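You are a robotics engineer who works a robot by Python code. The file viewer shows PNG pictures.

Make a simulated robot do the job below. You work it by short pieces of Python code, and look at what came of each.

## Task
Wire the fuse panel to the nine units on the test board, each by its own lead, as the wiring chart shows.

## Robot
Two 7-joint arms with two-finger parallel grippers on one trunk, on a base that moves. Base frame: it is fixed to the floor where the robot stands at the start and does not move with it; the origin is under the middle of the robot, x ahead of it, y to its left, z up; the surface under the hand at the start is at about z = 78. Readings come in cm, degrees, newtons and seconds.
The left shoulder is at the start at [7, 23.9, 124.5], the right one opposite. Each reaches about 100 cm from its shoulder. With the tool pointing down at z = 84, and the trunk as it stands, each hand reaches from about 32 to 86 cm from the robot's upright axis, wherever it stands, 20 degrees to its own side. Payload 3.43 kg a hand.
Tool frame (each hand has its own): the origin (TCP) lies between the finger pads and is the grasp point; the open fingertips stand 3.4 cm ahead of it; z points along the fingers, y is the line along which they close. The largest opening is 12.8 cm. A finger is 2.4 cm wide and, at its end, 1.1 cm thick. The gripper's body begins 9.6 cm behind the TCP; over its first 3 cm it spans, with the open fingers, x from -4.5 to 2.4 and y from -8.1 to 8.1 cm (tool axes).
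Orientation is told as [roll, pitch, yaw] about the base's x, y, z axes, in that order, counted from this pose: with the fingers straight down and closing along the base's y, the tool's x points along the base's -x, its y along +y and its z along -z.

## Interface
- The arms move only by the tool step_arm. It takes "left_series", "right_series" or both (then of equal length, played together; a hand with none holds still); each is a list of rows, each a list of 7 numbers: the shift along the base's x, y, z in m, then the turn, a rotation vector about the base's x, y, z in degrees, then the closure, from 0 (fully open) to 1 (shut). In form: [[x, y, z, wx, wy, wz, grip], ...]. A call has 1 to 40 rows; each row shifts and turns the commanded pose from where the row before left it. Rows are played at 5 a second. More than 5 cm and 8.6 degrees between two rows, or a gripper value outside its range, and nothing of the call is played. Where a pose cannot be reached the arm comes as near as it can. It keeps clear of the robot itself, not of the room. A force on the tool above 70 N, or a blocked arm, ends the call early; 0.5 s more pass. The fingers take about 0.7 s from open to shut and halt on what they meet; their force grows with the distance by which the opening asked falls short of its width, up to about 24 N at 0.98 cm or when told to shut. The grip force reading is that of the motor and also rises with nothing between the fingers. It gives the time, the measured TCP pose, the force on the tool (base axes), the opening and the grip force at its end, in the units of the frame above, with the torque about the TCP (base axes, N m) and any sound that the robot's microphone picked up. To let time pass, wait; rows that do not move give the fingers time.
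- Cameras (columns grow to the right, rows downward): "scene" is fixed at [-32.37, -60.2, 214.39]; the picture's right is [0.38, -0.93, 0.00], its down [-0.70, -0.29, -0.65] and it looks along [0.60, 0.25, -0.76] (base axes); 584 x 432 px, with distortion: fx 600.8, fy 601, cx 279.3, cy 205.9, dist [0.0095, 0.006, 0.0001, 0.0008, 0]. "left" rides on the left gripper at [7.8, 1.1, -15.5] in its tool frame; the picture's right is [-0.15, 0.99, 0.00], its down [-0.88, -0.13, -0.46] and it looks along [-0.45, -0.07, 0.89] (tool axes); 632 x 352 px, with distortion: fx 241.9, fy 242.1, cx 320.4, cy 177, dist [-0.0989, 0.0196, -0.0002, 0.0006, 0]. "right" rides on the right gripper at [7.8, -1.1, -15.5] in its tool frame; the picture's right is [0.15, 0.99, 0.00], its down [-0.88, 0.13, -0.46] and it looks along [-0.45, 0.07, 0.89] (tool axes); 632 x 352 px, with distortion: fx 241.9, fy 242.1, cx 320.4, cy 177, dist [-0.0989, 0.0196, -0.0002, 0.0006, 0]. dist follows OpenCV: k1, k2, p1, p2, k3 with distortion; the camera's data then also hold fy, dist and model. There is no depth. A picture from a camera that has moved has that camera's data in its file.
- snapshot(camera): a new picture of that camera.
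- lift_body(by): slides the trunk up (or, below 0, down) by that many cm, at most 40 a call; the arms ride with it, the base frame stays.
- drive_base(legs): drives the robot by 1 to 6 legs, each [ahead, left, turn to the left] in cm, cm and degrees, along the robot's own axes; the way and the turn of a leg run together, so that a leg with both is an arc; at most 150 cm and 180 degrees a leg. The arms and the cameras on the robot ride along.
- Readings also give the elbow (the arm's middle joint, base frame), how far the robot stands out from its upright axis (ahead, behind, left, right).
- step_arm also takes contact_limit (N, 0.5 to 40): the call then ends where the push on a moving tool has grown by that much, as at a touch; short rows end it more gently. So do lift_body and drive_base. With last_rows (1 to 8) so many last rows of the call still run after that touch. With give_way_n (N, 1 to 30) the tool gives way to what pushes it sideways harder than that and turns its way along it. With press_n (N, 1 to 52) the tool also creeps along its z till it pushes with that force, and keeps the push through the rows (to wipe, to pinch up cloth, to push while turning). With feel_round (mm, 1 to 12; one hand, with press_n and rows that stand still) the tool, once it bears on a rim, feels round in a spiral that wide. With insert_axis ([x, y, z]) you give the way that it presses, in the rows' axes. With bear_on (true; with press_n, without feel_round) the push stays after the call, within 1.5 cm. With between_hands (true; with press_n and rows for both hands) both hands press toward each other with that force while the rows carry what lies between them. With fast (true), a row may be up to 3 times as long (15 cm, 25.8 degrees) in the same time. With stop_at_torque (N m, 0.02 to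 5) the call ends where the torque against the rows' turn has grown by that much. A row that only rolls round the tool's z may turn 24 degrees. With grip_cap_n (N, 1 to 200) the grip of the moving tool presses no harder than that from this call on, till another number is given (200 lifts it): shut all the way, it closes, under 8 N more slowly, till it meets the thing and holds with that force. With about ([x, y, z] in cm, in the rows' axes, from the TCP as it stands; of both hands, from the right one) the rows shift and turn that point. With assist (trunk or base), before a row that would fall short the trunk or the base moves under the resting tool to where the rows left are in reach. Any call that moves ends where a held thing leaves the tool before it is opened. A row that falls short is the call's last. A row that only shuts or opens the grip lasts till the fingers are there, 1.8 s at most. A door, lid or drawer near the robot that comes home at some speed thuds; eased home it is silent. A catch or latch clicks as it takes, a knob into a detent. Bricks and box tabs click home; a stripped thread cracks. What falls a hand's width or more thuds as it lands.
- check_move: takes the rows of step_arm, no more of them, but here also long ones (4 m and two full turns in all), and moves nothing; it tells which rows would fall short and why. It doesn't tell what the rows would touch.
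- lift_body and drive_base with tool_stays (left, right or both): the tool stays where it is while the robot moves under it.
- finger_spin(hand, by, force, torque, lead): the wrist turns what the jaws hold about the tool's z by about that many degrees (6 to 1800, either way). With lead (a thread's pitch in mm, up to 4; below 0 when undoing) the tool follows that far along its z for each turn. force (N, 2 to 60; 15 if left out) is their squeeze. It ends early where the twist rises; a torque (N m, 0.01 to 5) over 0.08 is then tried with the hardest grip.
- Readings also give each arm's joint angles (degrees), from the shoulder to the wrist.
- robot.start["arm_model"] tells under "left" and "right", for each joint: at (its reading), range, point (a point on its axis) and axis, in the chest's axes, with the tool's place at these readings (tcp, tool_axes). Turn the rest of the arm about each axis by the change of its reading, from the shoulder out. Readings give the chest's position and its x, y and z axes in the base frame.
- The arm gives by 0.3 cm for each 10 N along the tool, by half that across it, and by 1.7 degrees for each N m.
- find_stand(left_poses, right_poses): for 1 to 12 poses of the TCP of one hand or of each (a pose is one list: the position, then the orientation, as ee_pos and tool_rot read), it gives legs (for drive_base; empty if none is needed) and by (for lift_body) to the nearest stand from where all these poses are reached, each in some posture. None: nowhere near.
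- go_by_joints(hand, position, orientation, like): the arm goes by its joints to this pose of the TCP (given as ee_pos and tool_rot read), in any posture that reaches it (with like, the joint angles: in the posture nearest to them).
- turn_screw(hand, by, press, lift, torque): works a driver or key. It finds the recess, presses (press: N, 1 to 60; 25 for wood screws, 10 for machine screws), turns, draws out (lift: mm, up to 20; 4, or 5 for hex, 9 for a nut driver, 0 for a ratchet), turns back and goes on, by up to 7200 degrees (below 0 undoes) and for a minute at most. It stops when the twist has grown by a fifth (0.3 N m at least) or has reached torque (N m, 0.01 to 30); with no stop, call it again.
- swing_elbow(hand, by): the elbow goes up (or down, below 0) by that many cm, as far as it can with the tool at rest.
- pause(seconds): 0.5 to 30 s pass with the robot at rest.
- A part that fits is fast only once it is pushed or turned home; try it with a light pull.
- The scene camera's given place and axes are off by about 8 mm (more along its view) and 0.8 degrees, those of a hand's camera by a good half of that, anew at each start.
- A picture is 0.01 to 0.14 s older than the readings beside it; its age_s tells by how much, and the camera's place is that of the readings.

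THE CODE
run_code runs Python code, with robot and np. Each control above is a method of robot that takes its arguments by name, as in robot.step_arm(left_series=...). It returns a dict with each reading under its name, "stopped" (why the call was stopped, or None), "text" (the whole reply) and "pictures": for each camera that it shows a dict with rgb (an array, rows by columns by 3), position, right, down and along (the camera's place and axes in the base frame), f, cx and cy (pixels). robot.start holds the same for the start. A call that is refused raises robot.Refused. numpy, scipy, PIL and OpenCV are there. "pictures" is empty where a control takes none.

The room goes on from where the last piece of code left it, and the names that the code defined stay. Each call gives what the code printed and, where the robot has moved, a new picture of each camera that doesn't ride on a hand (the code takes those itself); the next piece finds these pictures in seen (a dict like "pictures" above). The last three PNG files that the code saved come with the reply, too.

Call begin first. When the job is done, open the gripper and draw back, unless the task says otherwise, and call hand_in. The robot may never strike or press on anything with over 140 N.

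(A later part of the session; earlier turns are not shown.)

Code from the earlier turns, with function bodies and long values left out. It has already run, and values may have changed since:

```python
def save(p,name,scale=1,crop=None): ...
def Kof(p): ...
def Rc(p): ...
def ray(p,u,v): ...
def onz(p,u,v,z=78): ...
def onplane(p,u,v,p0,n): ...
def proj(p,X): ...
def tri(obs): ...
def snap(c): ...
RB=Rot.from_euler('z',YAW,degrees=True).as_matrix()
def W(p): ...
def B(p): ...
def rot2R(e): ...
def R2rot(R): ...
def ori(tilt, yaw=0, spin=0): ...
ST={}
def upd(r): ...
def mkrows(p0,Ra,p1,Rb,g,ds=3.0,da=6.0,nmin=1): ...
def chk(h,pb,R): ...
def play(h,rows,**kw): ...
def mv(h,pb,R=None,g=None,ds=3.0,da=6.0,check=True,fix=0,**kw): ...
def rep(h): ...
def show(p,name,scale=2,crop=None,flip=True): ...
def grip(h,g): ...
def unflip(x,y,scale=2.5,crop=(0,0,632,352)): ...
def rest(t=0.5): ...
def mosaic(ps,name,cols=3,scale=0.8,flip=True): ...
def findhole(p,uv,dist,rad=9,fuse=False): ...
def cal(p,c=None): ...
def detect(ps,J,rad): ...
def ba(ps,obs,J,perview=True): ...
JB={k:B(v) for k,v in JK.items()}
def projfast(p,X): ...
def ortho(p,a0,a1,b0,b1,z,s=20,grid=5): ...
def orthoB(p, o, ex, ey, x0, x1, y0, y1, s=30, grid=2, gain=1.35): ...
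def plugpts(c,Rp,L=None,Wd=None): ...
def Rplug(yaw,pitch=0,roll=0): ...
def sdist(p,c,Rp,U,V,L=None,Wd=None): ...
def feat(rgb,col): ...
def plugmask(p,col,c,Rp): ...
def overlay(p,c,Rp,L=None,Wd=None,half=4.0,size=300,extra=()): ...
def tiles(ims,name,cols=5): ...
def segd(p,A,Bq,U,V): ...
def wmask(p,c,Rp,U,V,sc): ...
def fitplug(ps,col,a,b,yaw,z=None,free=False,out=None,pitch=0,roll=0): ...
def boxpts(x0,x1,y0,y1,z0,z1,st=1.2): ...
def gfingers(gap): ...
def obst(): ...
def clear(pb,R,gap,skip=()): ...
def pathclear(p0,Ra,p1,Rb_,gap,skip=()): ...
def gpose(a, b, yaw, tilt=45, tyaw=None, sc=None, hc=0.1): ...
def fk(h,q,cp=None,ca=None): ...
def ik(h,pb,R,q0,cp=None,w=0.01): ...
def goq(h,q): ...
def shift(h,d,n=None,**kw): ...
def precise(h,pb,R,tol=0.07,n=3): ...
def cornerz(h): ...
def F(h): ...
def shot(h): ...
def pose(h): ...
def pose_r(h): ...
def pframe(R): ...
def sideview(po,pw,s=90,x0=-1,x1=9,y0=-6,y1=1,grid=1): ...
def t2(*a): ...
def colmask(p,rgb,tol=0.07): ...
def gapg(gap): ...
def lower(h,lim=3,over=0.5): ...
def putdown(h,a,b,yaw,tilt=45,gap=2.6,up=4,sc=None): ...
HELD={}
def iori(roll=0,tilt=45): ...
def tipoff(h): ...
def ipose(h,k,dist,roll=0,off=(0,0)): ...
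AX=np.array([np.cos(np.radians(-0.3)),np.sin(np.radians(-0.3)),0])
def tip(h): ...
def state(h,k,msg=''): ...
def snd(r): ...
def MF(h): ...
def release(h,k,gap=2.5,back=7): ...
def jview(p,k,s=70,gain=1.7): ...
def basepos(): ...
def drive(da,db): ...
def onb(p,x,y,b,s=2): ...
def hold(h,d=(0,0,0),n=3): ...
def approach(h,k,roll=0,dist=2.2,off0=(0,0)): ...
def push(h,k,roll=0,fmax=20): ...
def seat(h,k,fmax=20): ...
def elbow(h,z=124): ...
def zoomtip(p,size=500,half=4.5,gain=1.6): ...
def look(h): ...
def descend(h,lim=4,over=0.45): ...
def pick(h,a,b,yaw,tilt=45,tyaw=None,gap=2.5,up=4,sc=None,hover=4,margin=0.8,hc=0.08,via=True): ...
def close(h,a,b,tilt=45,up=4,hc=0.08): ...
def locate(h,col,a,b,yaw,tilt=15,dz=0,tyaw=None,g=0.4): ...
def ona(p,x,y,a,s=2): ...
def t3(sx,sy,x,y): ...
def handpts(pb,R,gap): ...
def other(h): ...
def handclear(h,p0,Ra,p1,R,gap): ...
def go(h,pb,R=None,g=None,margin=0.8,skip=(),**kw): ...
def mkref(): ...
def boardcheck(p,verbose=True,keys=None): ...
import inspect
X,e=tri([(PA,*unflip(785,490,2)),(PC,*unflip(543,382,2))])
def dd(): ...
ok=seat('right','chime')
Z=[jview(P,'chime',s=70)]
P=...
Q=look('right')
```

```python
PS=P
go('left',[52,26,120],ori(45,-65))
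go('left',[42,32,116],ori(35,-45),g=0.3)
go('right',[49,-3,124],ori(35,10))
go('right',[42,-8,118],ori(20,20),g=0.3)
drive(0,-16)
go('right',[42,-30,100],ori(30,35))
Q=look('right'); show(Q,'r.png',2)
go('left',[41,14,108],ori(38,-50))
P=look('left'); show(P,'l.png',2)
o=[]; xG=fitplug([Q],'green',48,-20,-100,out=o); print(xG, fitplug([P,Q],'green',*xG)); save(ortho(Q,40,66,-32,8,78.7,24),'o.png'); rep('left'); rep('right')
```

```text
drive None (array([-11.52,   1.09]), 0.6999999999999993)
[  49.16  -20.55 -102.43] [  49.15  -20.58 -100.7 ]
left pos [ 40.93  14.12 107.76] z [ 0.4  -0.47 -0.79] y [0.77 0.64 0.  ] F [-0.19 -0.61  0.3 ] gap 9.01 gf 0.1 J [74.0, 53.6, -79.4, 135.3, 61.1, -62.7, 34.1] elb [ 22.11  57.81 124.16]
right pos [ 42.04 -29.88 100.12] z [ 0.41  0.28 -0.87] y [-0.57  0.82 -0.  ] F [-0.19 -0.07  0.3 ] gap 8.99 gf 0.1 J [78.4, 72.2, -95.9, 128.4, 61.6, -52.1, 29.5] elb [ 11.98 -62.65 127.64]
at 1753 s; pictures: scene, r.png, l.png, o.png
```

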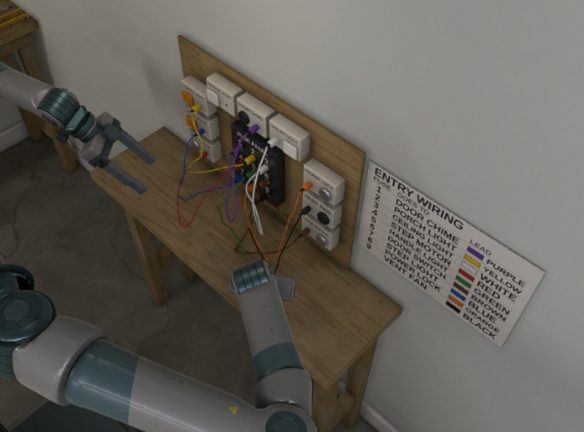

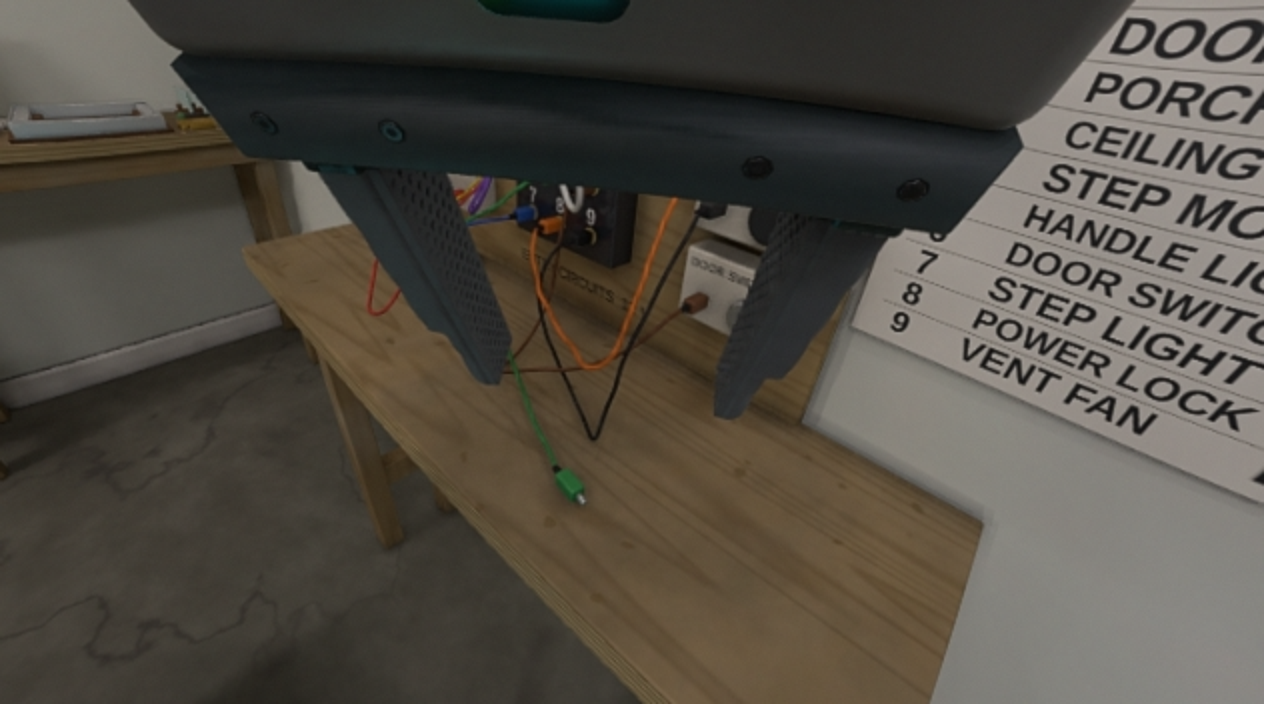

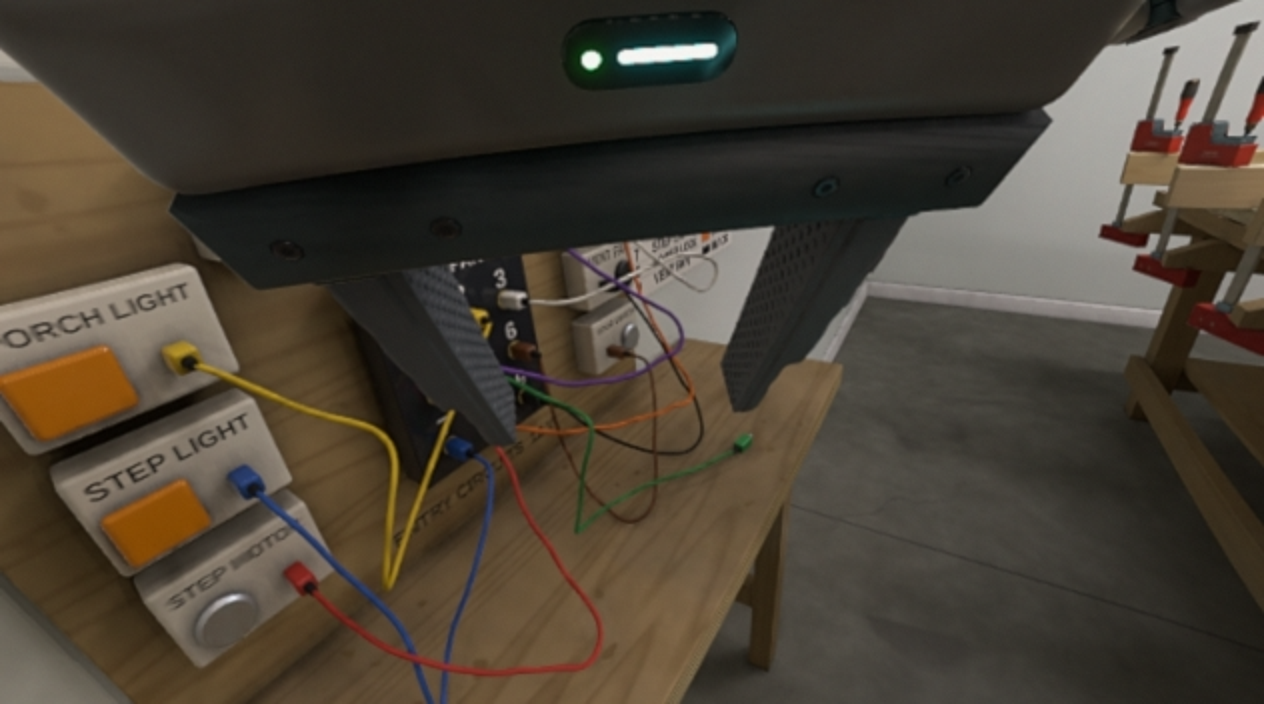

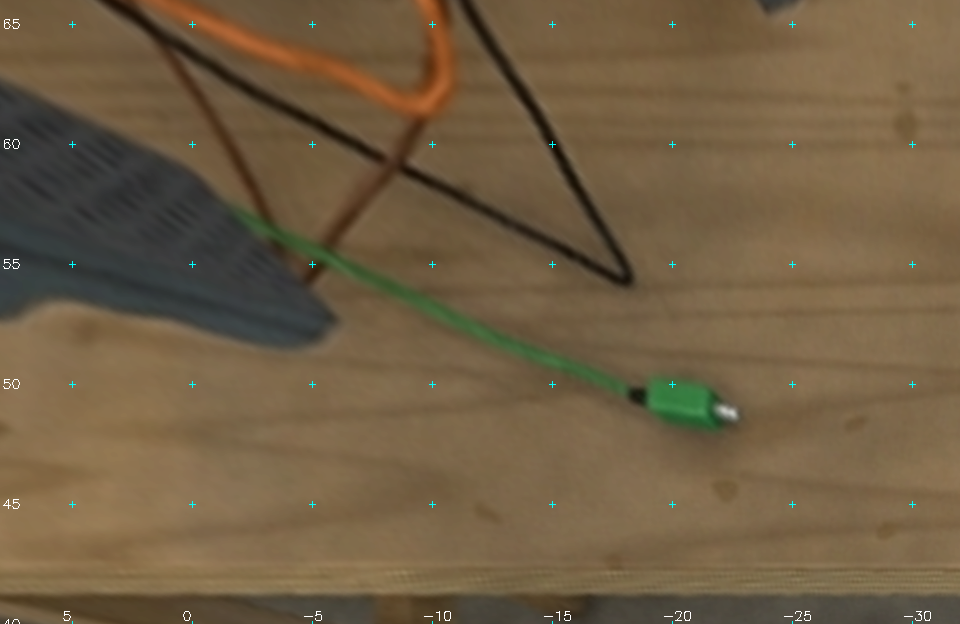

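```python
go('right',[38,-22,108],ori(42,30))
Q2=look('right'); show(Q2,'r.png',2)
X,e=tri([(P,*unflip(683,335,2)),(PS,*unflip(752,490,2))]); print('purple tip',B(X),e)
X,e=tri([(P,*unflip(717,270,2)),(PS,*unflip(730,428,2))]); print('white tip',B(X),e)
for ty in (-80,-75):
    pb,R=gpose(49.15,-20.57,-102,45,ty,-0.85); Rb=RB.T@R
    print(ty,pb,[ (pb-Rb[:,2]*d).round(1) for d in (10,16,24,30)],chk('left',pb,R)['text'])
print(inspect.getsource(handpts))
```

```text
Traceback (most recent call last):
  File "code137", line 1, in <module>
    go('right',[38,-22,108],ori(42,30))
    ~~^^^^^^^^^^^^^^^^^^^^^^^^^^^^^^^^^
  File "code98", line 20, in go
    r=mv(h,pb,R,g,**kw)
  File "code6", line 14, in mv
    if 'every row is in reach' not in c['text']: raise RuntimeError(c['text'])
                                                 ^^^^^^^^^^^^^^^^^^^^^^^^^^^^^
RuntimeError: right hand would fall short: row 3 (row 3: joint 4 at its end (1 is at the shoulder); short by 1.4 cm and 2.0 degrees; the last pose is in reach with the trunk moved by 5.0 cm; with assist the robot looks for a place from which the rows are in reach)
at 1753 s; pictures: scene
```

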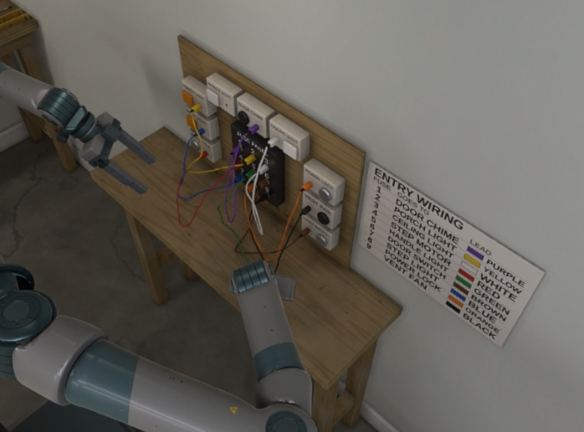

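```python
go('right',[43,-32,106],ori(42,50))
Q2=look('right'); show(Q2,'r.png',2)
X,e=tri([(P,*unflip(683,335,2)),(PS,*unflip(752,490,2))]); print('purple tip',B(X),e)
X,e=tri([(P,*unflip(717,270,2)),(PS,*unflip(730,428,2))]); print('white tip',B(X),e)
for ty in (-80,-75):
    pb,R=gpose(49.15,-20.57,-102,45,ty,-0.85); Rb=RB.T@R
    print(ty,pb,[ (pb-Rb[:,2]*d).round(1) for d in (10,16,24,30)],chk('left',pb,R)['text'])
```

```text
purple tip [50.41 -8.15 98.12] [0.22, 0.22]
white tip [ 51.32 -17.51 100.92] [0.67, 0.67]
-80 [ 48.73 -18.2   81.35] [array([ 47.5, -11.2,  88.4]), array([46.8, -7.1, 92.7]), array([45.8, -1.5, 98.3]), array([ 45. ,   2.7, 102.6])] every row is in reach
-75 [ 48.53 -18.25  81.35] [array([ 46.7, -11.4,  88.4]), array([45.6, -7.3, 92.7]), array([44.1, -1.9, 98.3]), array([ 43. ,   2.2, 102.6])] every row is in reach
at 1755 s; pictures: scene, r.png
```

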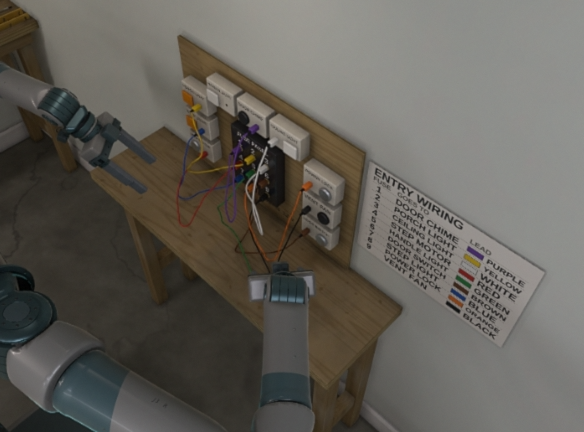

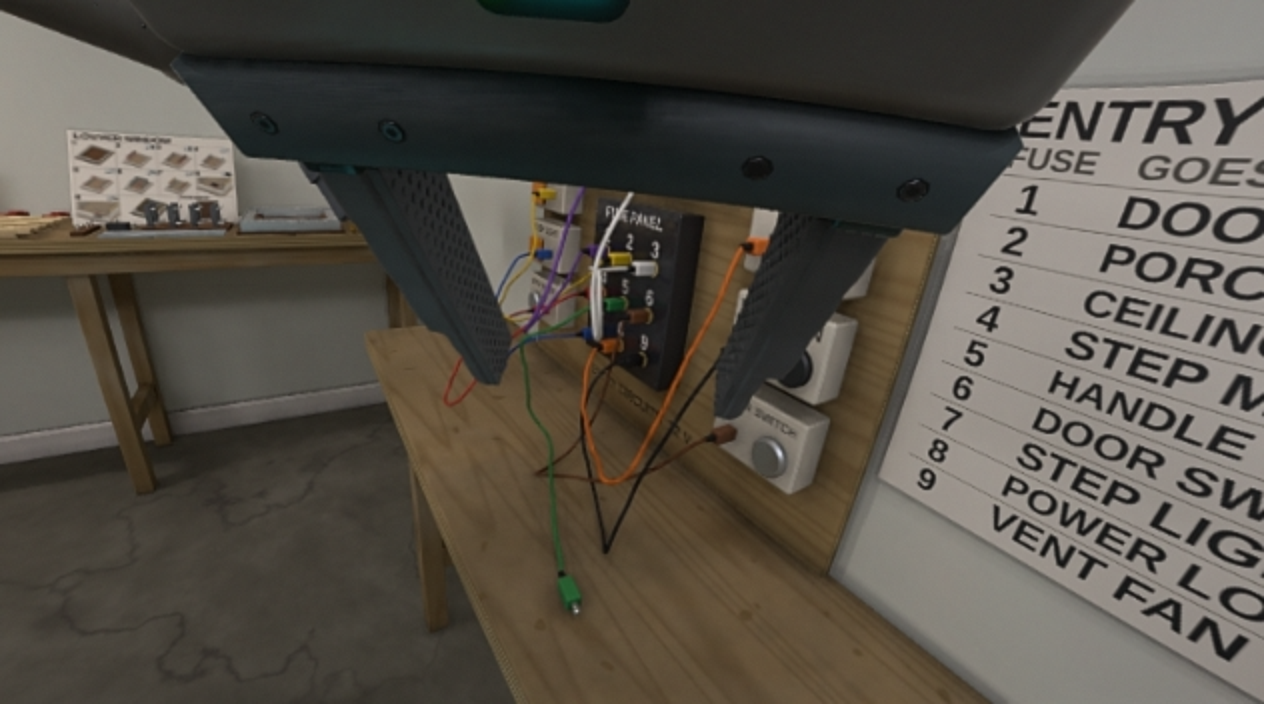

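```python
grip('left',gapg(2.7))
go('left',[38,2,100],ori(45,-60))
go('left',[39,-12,90],ori(45,-72))
pb,R=gpose(49.15,-20.57,-102,45,-80,-0.85)
go('left',[43,-18,84.5],R,ds=2)
go('left',pb+[-2.0,0,2.4],R,ds=1.5,skip=('ftable',))
P=look('left'); Q=look('right'); show(P,'l.png',2); show(Q,'r.png',2)
o=[]; x=fitplug([P],'green',49.15,-20.57,-102,out=o); print(x, fitplug([P,Q],'green',*x)); rep('left')
```

```text
[ 49.36 -20.74 -95.79] [ 49.31 -20.64 -96.69]
left pos [ 46.52 -18.42  83.64] z [ 0.12 -0.7  -0.71] y [0.99 0.17 0.  ] F [ 0.69 -0.37  0.5 ] gap 2.67 gf 0.0 J [64.3, 9.1, -99.9, 81.8, 68.9, -28.4, -4.5] elb [ 33.7   28.91 111.36]
at 1764 s; pictures: scene, l.png, r.png
```

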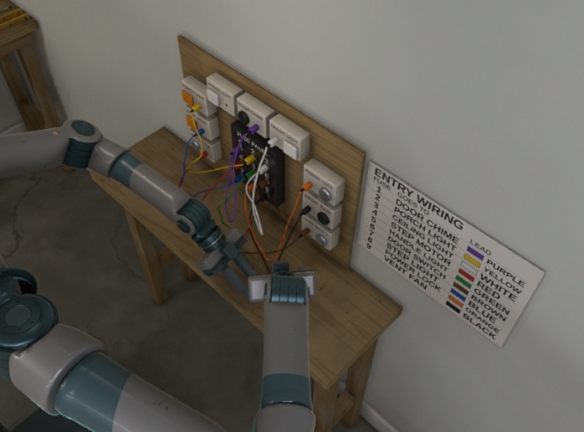

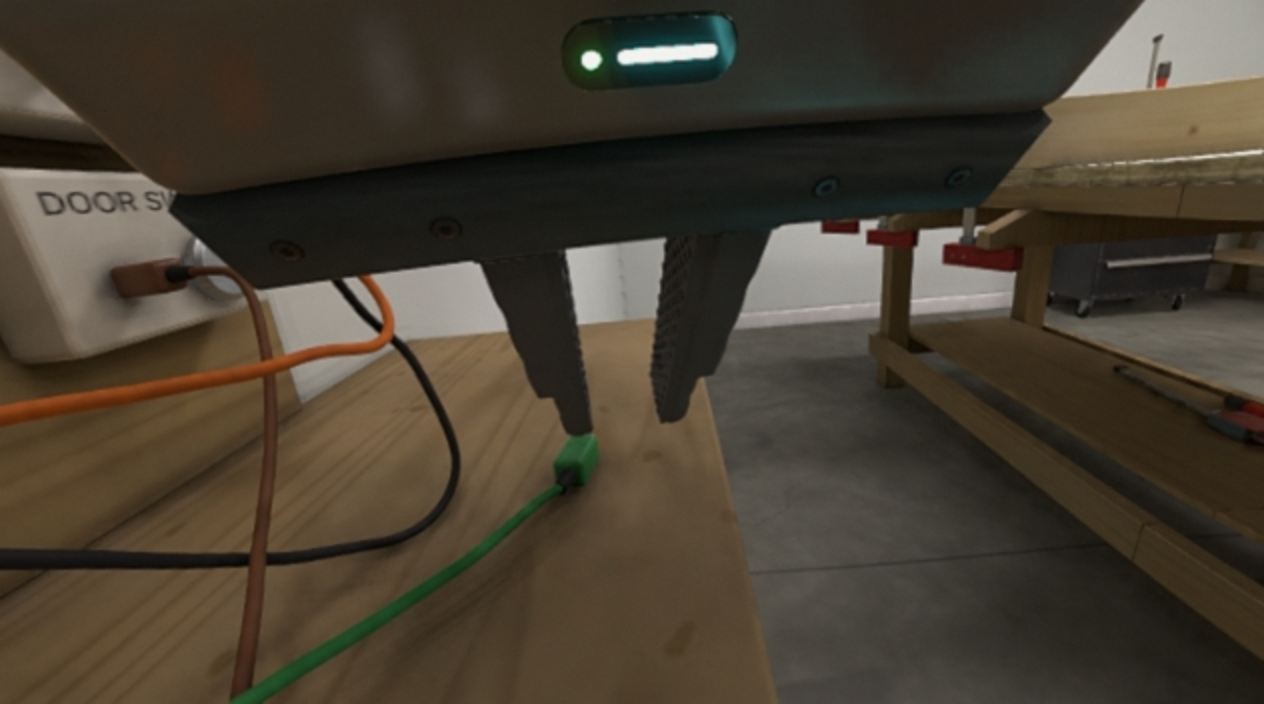

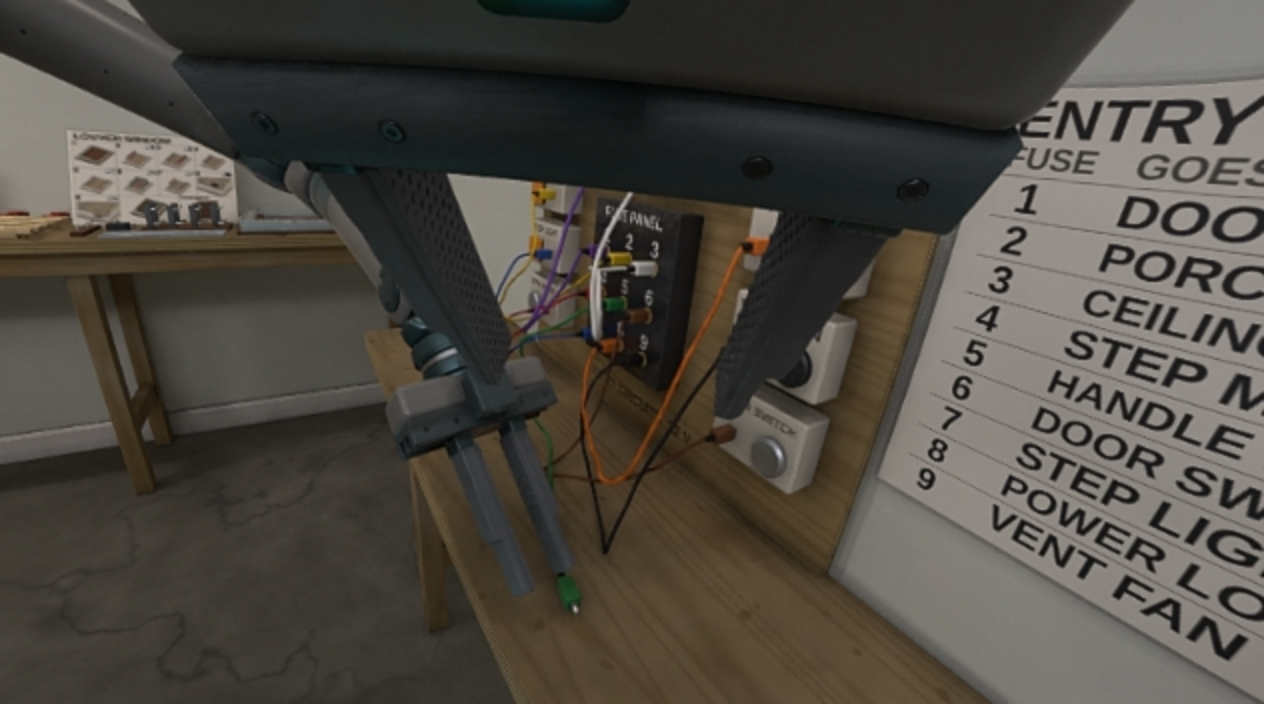

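```python
ims=pick('left',49.3,-20.62,-98,tyaw=-80,gap=2.7,up=2,via=False)
tiles(ims,'o1.png')
go('left',[43,-16,86],ori(45,-68),ds=1.5)
P=look('left'); Q=look('right'); show(P,'l.png',2); show(Q,'r.png',2); rep('left')
```

```text
touch True 77.89 xy err [-0.01  0.13]
gap 1.31 plug centre in hand [ 2.56  0.12 -2.62] corner 78.08
gap after lift 1.31 F [-0.82 -0.11 -0.2 ]
left pos [ 43.01 -16.04  85.99] z [ 0.26 -0.66 -0.71] y [0.93 0.37 0.  ] F [ 0.56 -0.32 -0.3 ] gap 1.31 gf 24.2 J [57.5, 14.4, -91.9, 97.9, 39.7, -42.7, 24.9] elb [ 30.91  32.49 107.79]
at 1776 s; pictures: scene, o1.png, l.png, r.png
```

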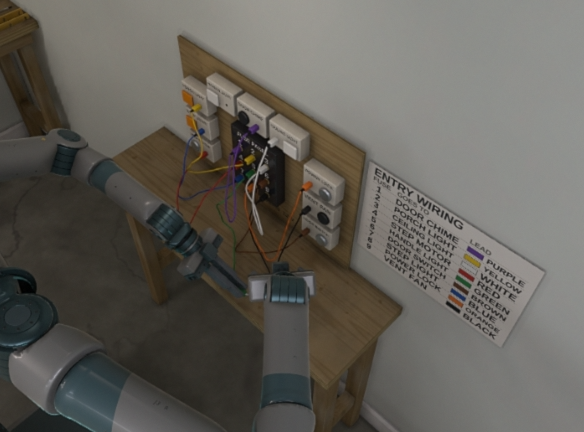

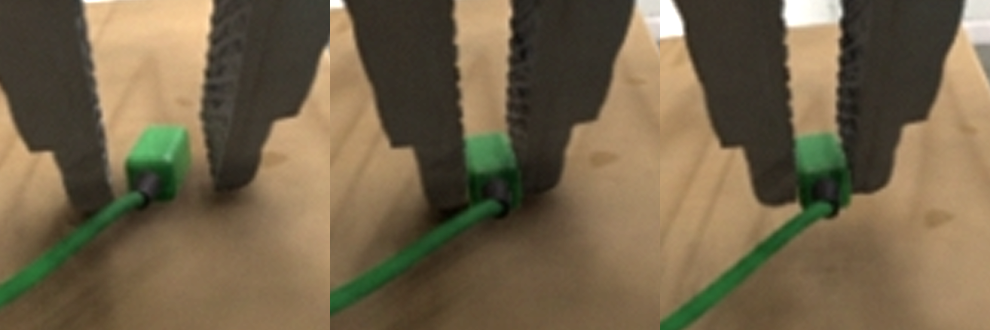

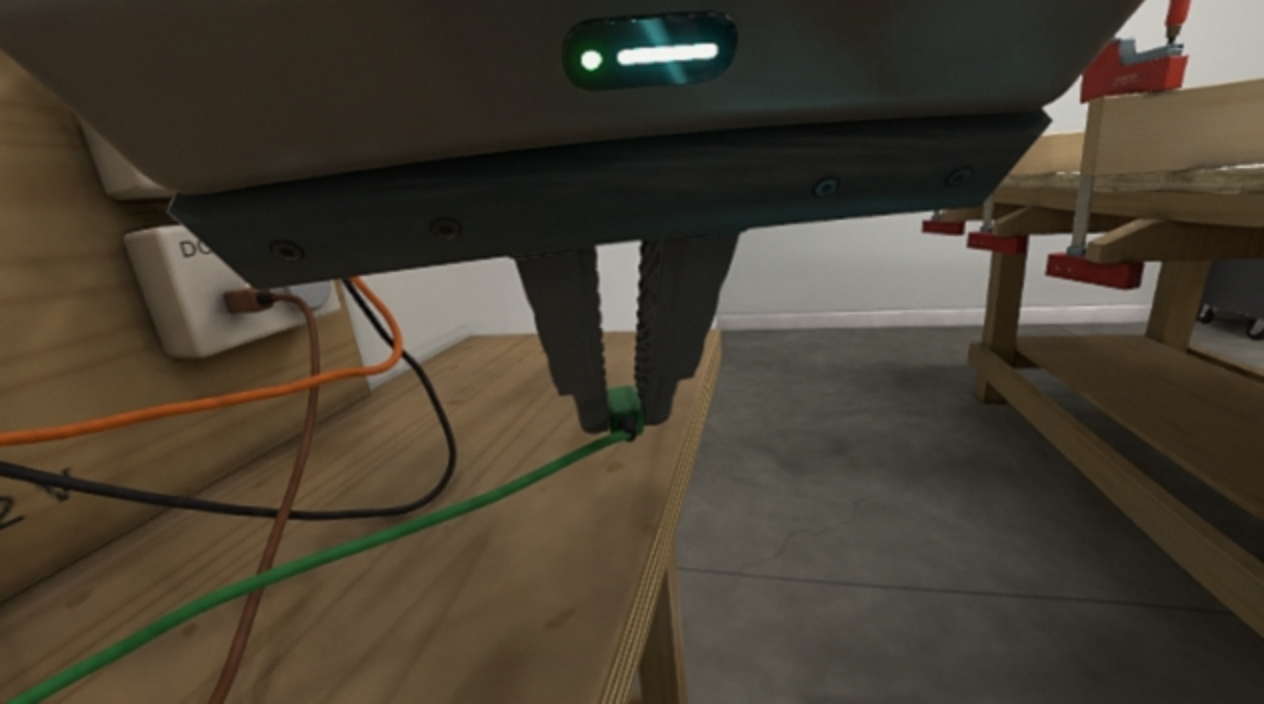

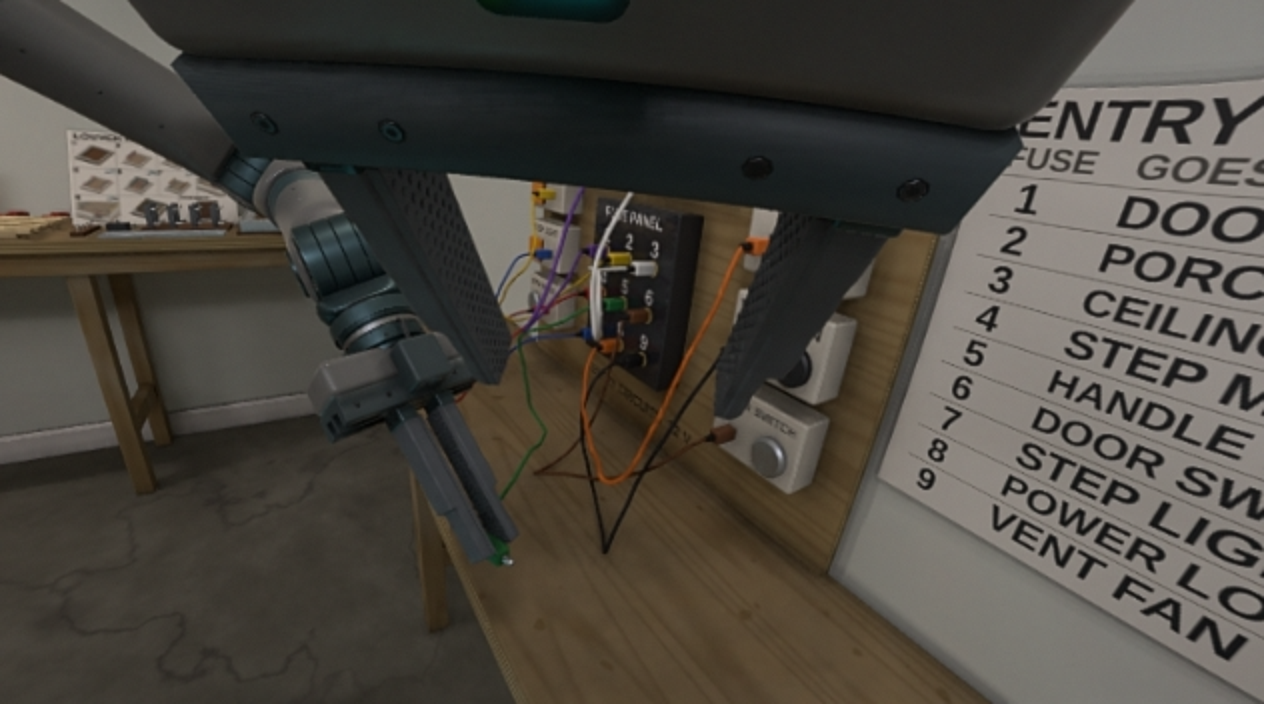

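```python
go('left',[42,-6,93],ori(45,-45),ds=2)
elbow('left',122)
go('left',[44,6,102],ori(45,-20),ds=2)
go('left',[47,12,112],ori(45,-10),ds=2)
go('right',[43,-22,114],ori(42,58),g=0.4)
go('right',[46,-2,113.5],ori(48,72))
P=look('left'); Q=look('right'); show(P,'l.png',2); show(Q,'r.png',2)
save(sideview(Q,P,s=110,x0=-2,x1=7,y0=-6,y1=1),'o2.png'); rep('left'); rep('right')
```

```text
left pos [ 46.9   12.03 111.77] z [ 0.7  -0.13 -0.7 ] y [ 0.18  0.98 -0.  ] F [-0.48  0.13 -0.6 ] gap 1.31 gf 24.1 J [97.3, 36.9, -102.0, 135.7, 42.6, -81.6, 95.2] elb [ 31.26  48.44 134.23]
right pos [ 45.86  -1.87 113.29] z [ 0.23  0.71 -0.67] y [-0.95  0.31  0.  ] F [0.06 0.13 0.6 ] gap 7.72 gf 0.2 J [85.5, 44.5, -86.0, 120.3, 83.2, -44.2, 5.7] elb [ 28.73 -50.38 128.05]
at 1788 s; pictures: scene, l.png, r.png, o2.png
```

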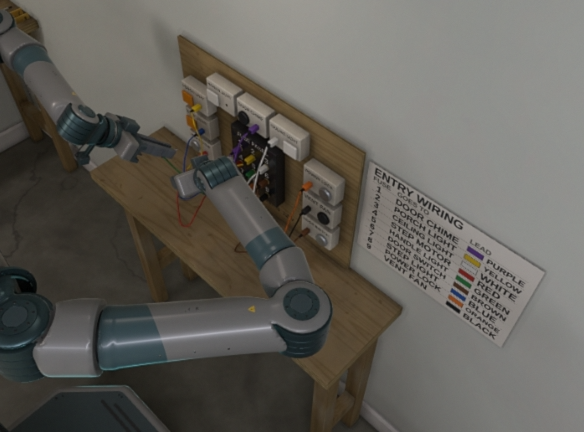

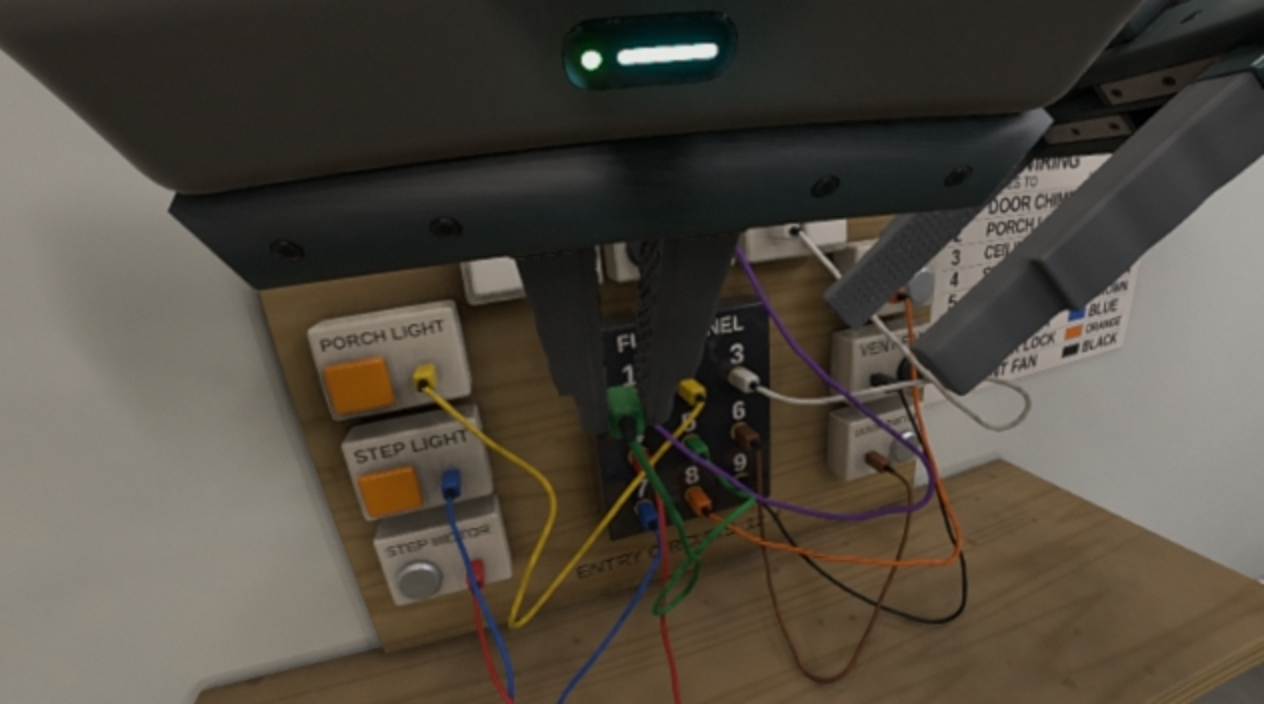

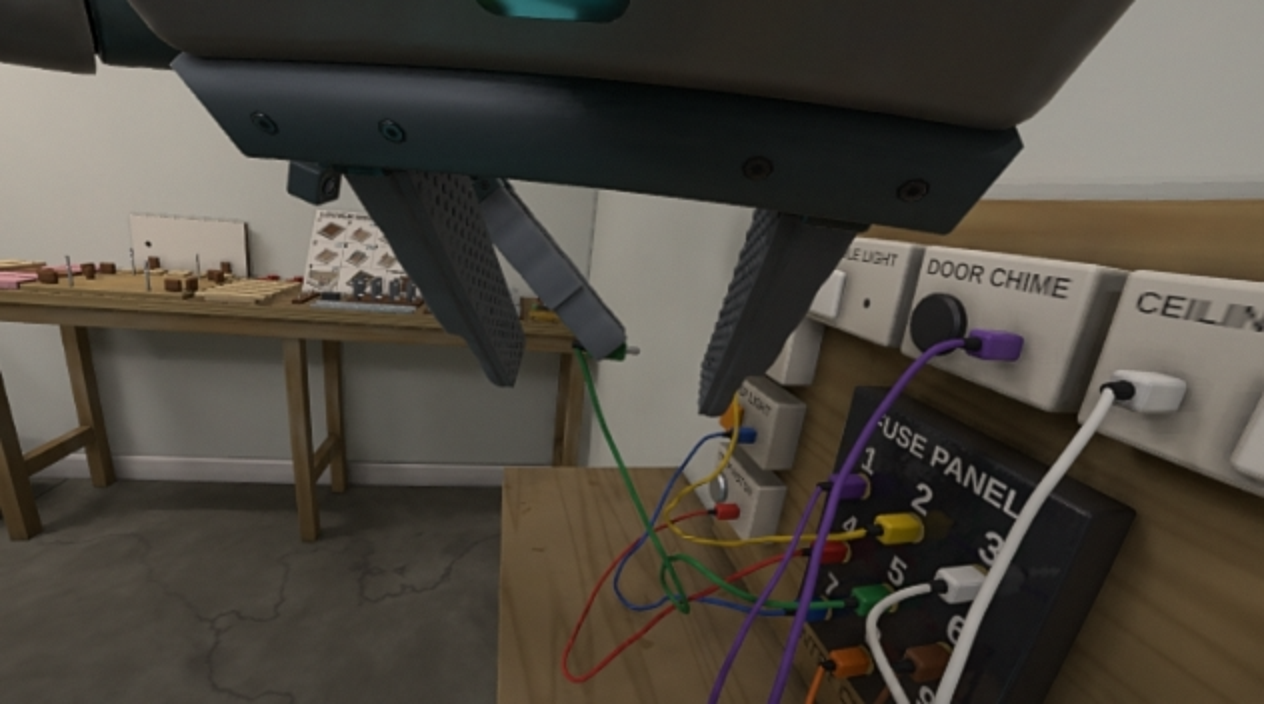

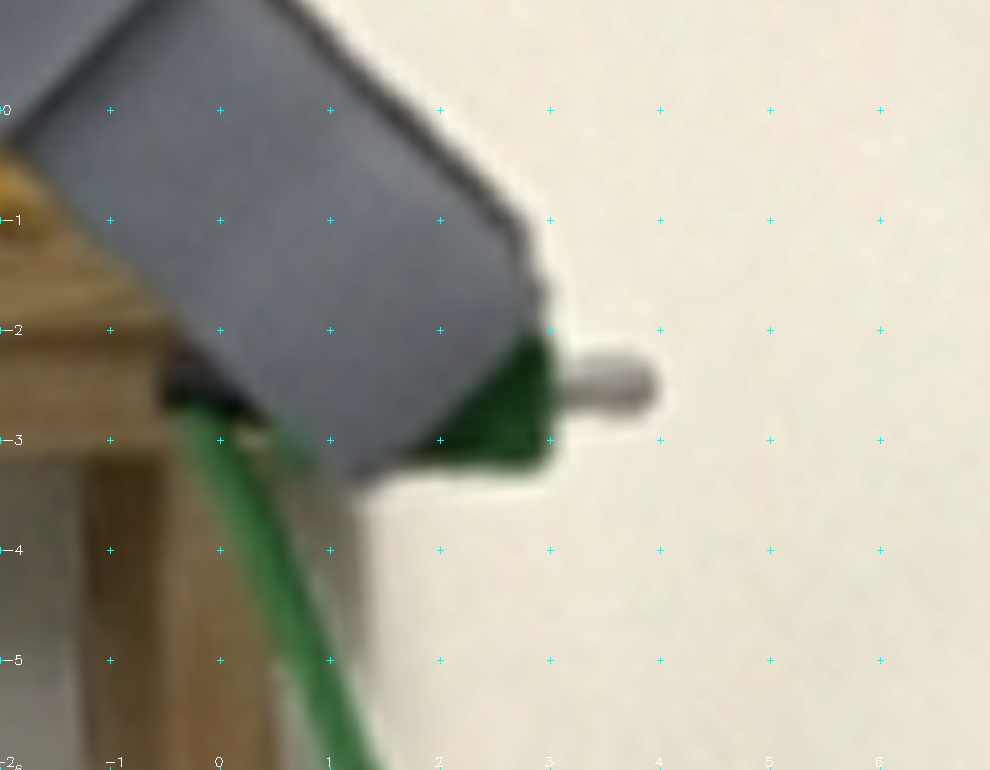

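```python
HELD['left']=np.array([1.96,0,-2.57])
go('right',[46,-10,119],ori(48,72))
go('right',[56,-8,120],ori(48,78))
go('left',[54,10.6,117],ori(45,0),ds=2)
off,P=approach('left','handle'); rep('left'); rep('right')
Q=look('right'); show(P,'l.png',2); show(Q,'r.png',2); save(jview(Q,'handle',s=110),'o1.png')
```

```text
offsets handle(0.01,0.01) 1(0.05,-0.05) 6(0.00,-0.05) 3(0.00,-0.05) 2(0.05,-0.05) porch(0.10,-0.05) chime(0.05,-0.00) ceiling(0.00,-0.00)
offset [ 0.03 -0.05] tip [-2.31  0.08  0.06]
left pos [ 60.9   10.69 116.67] z [ 0.7  -0.   -0.71] y [0. 1. 0.] F [ 0.59 -0.41 -0.6 ] gap 1.31 gf 24.2 J [97.6, 28.7, -97.0, 108.7, 50.2, -78.4, 85.6] elb [ 33.78  43.15 136.37]
right pos [ 55.91  -7.87 120.12] z [ 0.16  0.72 -0.67] y [-0.98  0.21 -0.  ] F [ 0.3   0.33 -0.4 ] gap 7.72 gf 0.2 J [86.5, 43.2, -77.6, 97.0, 109.4, -56.7, -28.7] elb [ 29.3  -49.34 130.64]
at 1796 s; pictures: scene, l.png, r.png, o1.png
```

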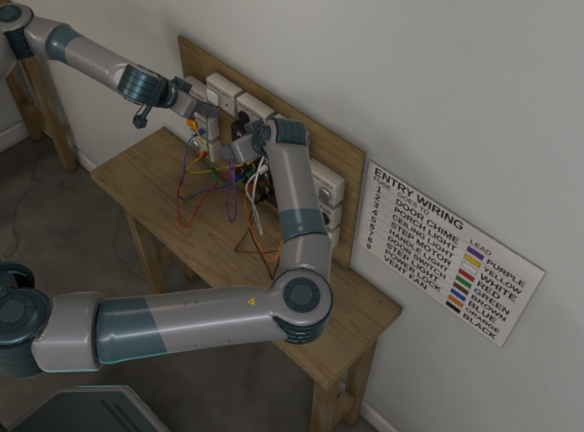

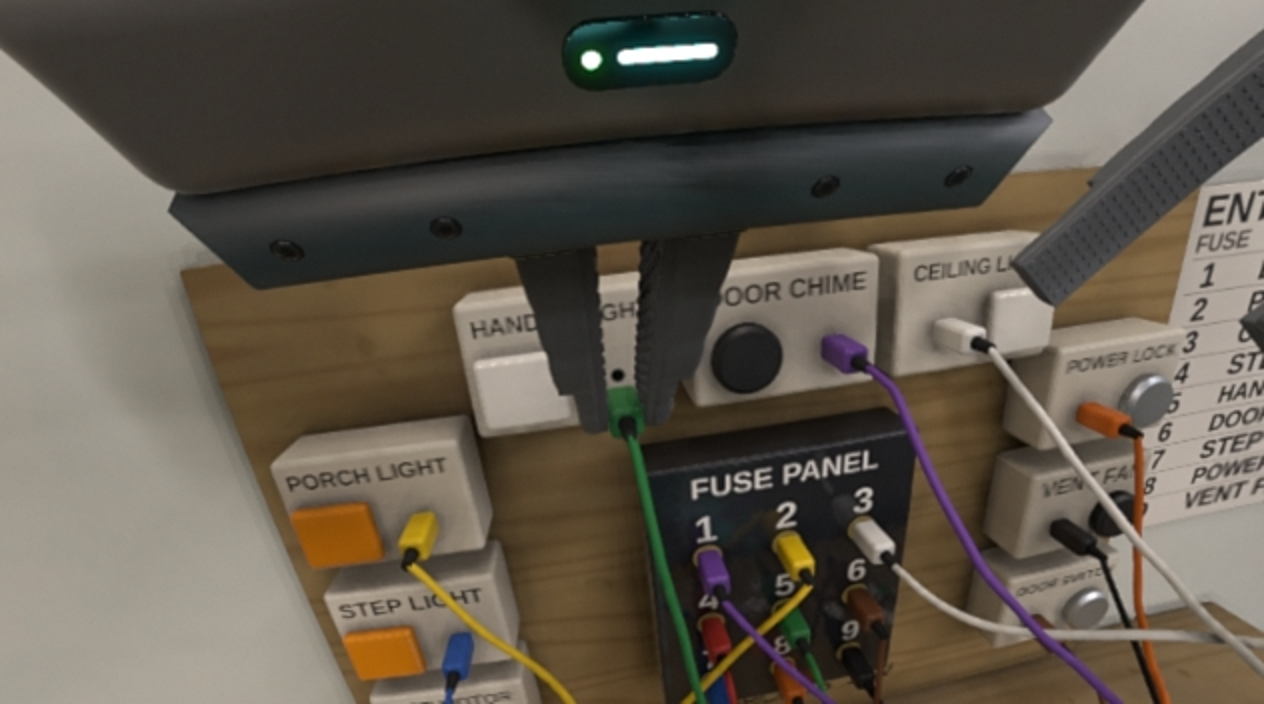

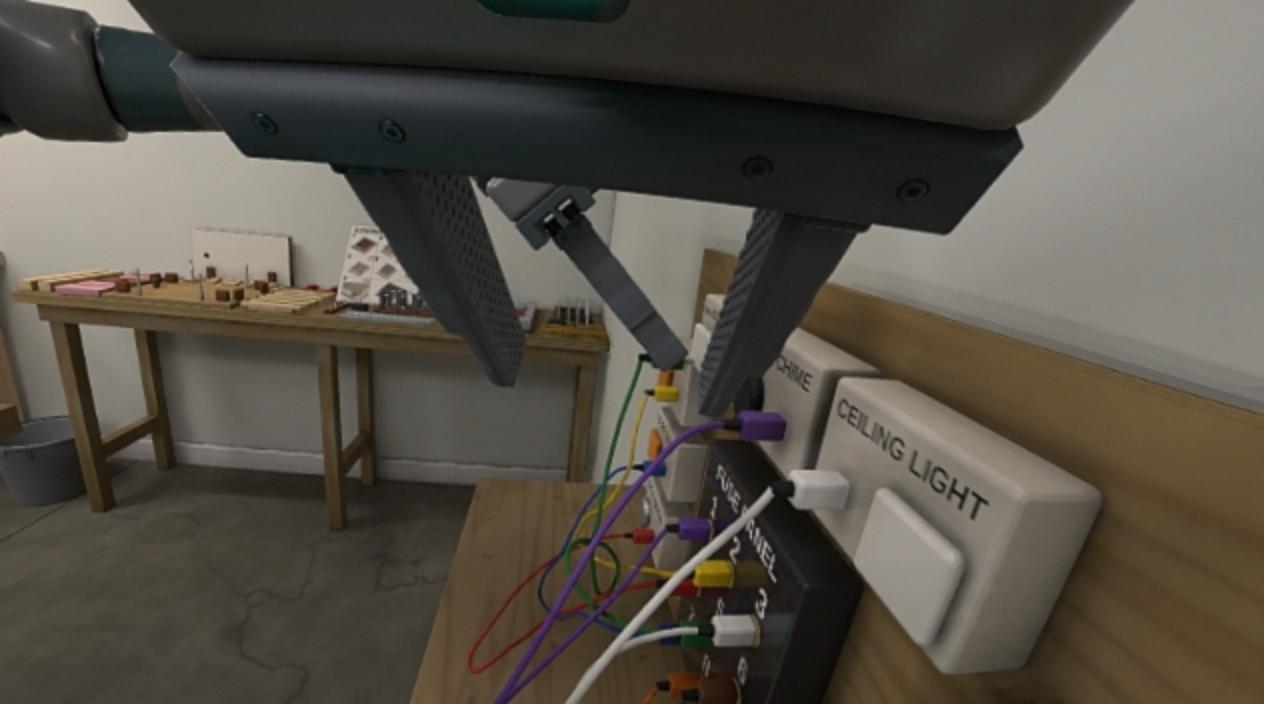

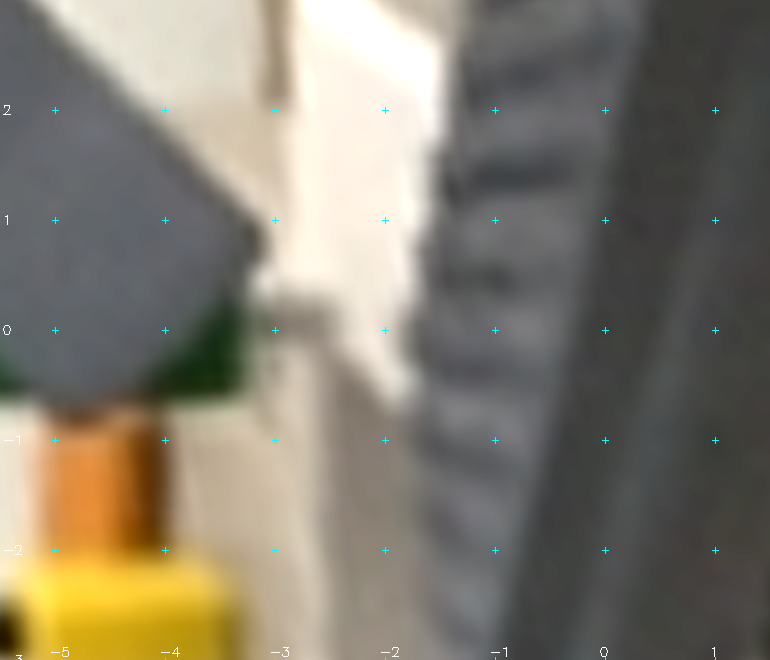

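```python
go('right',[56,-8,121],ori(48,74),g=0.1)
Z=[jview(look('right'),'handle',s=70)]
ok=push('left','handle'); print(ok)
Q=look('right'); Z.append(jview(Q,'handle',s=70)); tiles(Z,'o1.png'); P=look('left'); show(P,'l.png',2)
```

```text
before entry [-0.77 -0.05 -0.08] err [-0.03 -0.02]
entry True [ 0.35 -0.19  0.1 ] [-1.   -0.65  0.04]
0.29:-4.5 0.40:-8.6 0.39:-10.4 0.85:-9.9*snap 0.98:-8.9 0.98:-11.8 0.96:-15.2 lat [0.87 0.86] tip [ 0.96 -0.13  0.07]
pull 0.96:-11.8 0.98:-4.9 0.99:-0.5 0.94:1.8
True
at 1815 s; pictures: scene, o1.png, l.png
```

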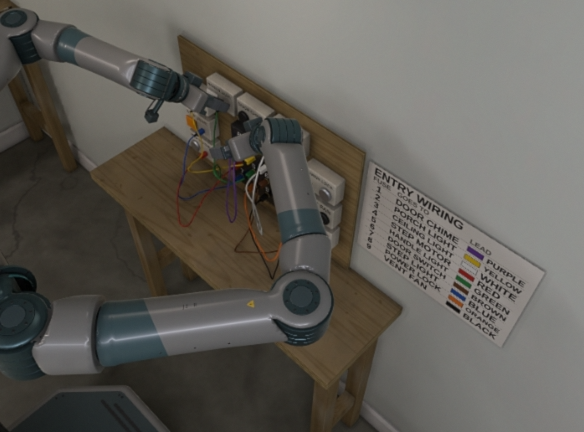

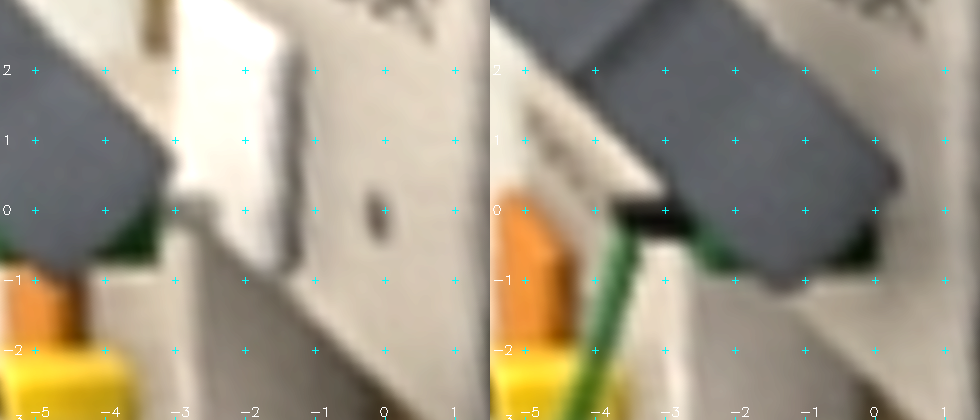

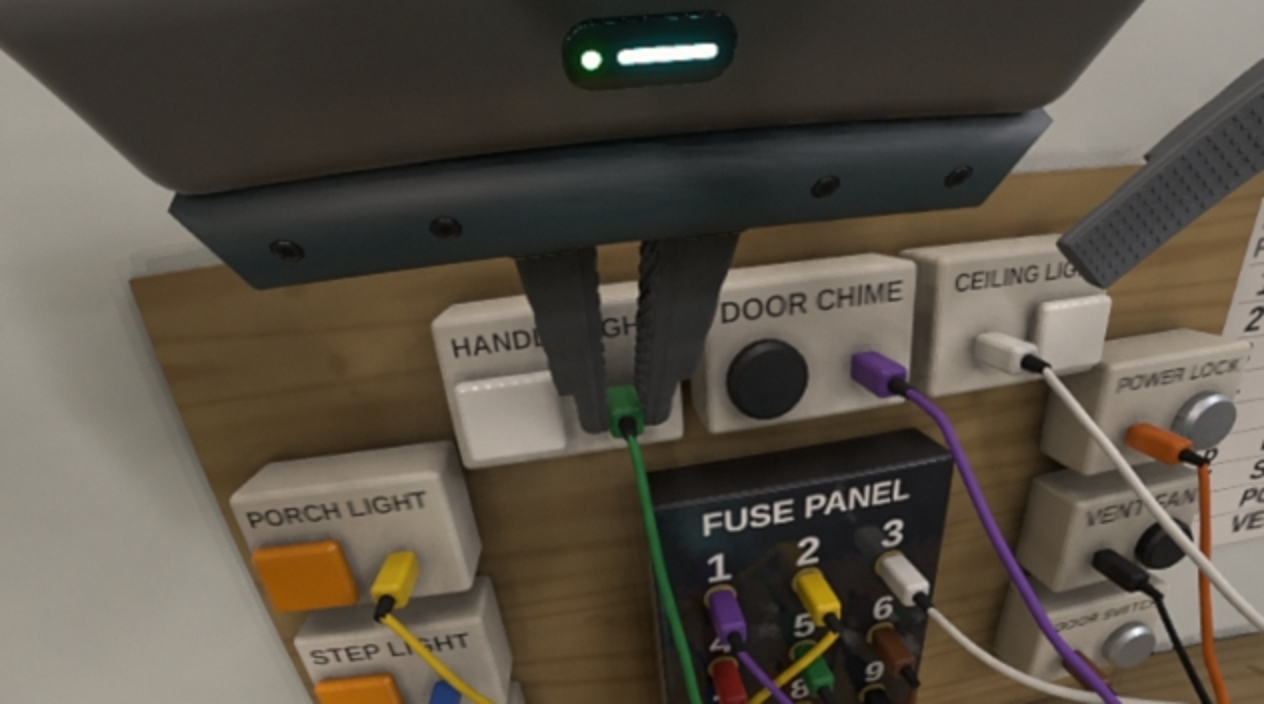

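```python
h='left'
grip(h,gapg(1.9)); rest(); shift(h,[-0.6,0,0]); rest(); grip(h,1.0); rest()
print('gap',ST[h+'_finger_gap'],MF(h)); log=[]
for i in range(8):
    f=MF(h); lat=np.array([0,f[1],f[2]]); lat=np.where(abs(lat)>1.5,np.clip(lat/90,-.05,.05),0)
    r=hold(h,AX*0.13+lat); f=MF(h); log.append('%.2f:%.1f%s'%((tip(h)-JB['handle'])[0],f[0],r.get('heard') or ''))
    if f[0]<-12: break
print(' '.join(log)); log=[]
for i in range(10):
    f=MF(h); r=hold(h,-AX*(0.2 if f[0]<-7 else 0.12 if f[0]<-2 else 0.06)); f=MF(h); log.append('%.2f:%.1f%s'%((tip(h)-JB['handle'])[0],f[0],r.get('heard') or ''))
    if f[0]>1.5: break
print('pull',' '.join(log)); hold(h,AX*0.12,1); hold(h); print(MF(h))
release(h,'handle',gap=2.0)
Q=look('right'); save(jview(Q,'handle',s=90),'o1.png'); P=look('left'); show(P,'l.png',2); show(Q,'r.png',2)
```

```text
gap 1.29 [0.03 1.13 0.2 ]
0.28:-2.6 0.16:-6.2 0.14:-9.8 0.14:-12.9
pull 0.18:-10.6 0.10:-5.8 0.37:-3.2 0.19:1.0 0.19:2.6
[-1.39 -0.33  0.42]
released handle F [ 0.2  -0.24  0.5 ]
at 1832 s; pictures: scene, o1.png, l.png, r.png
```

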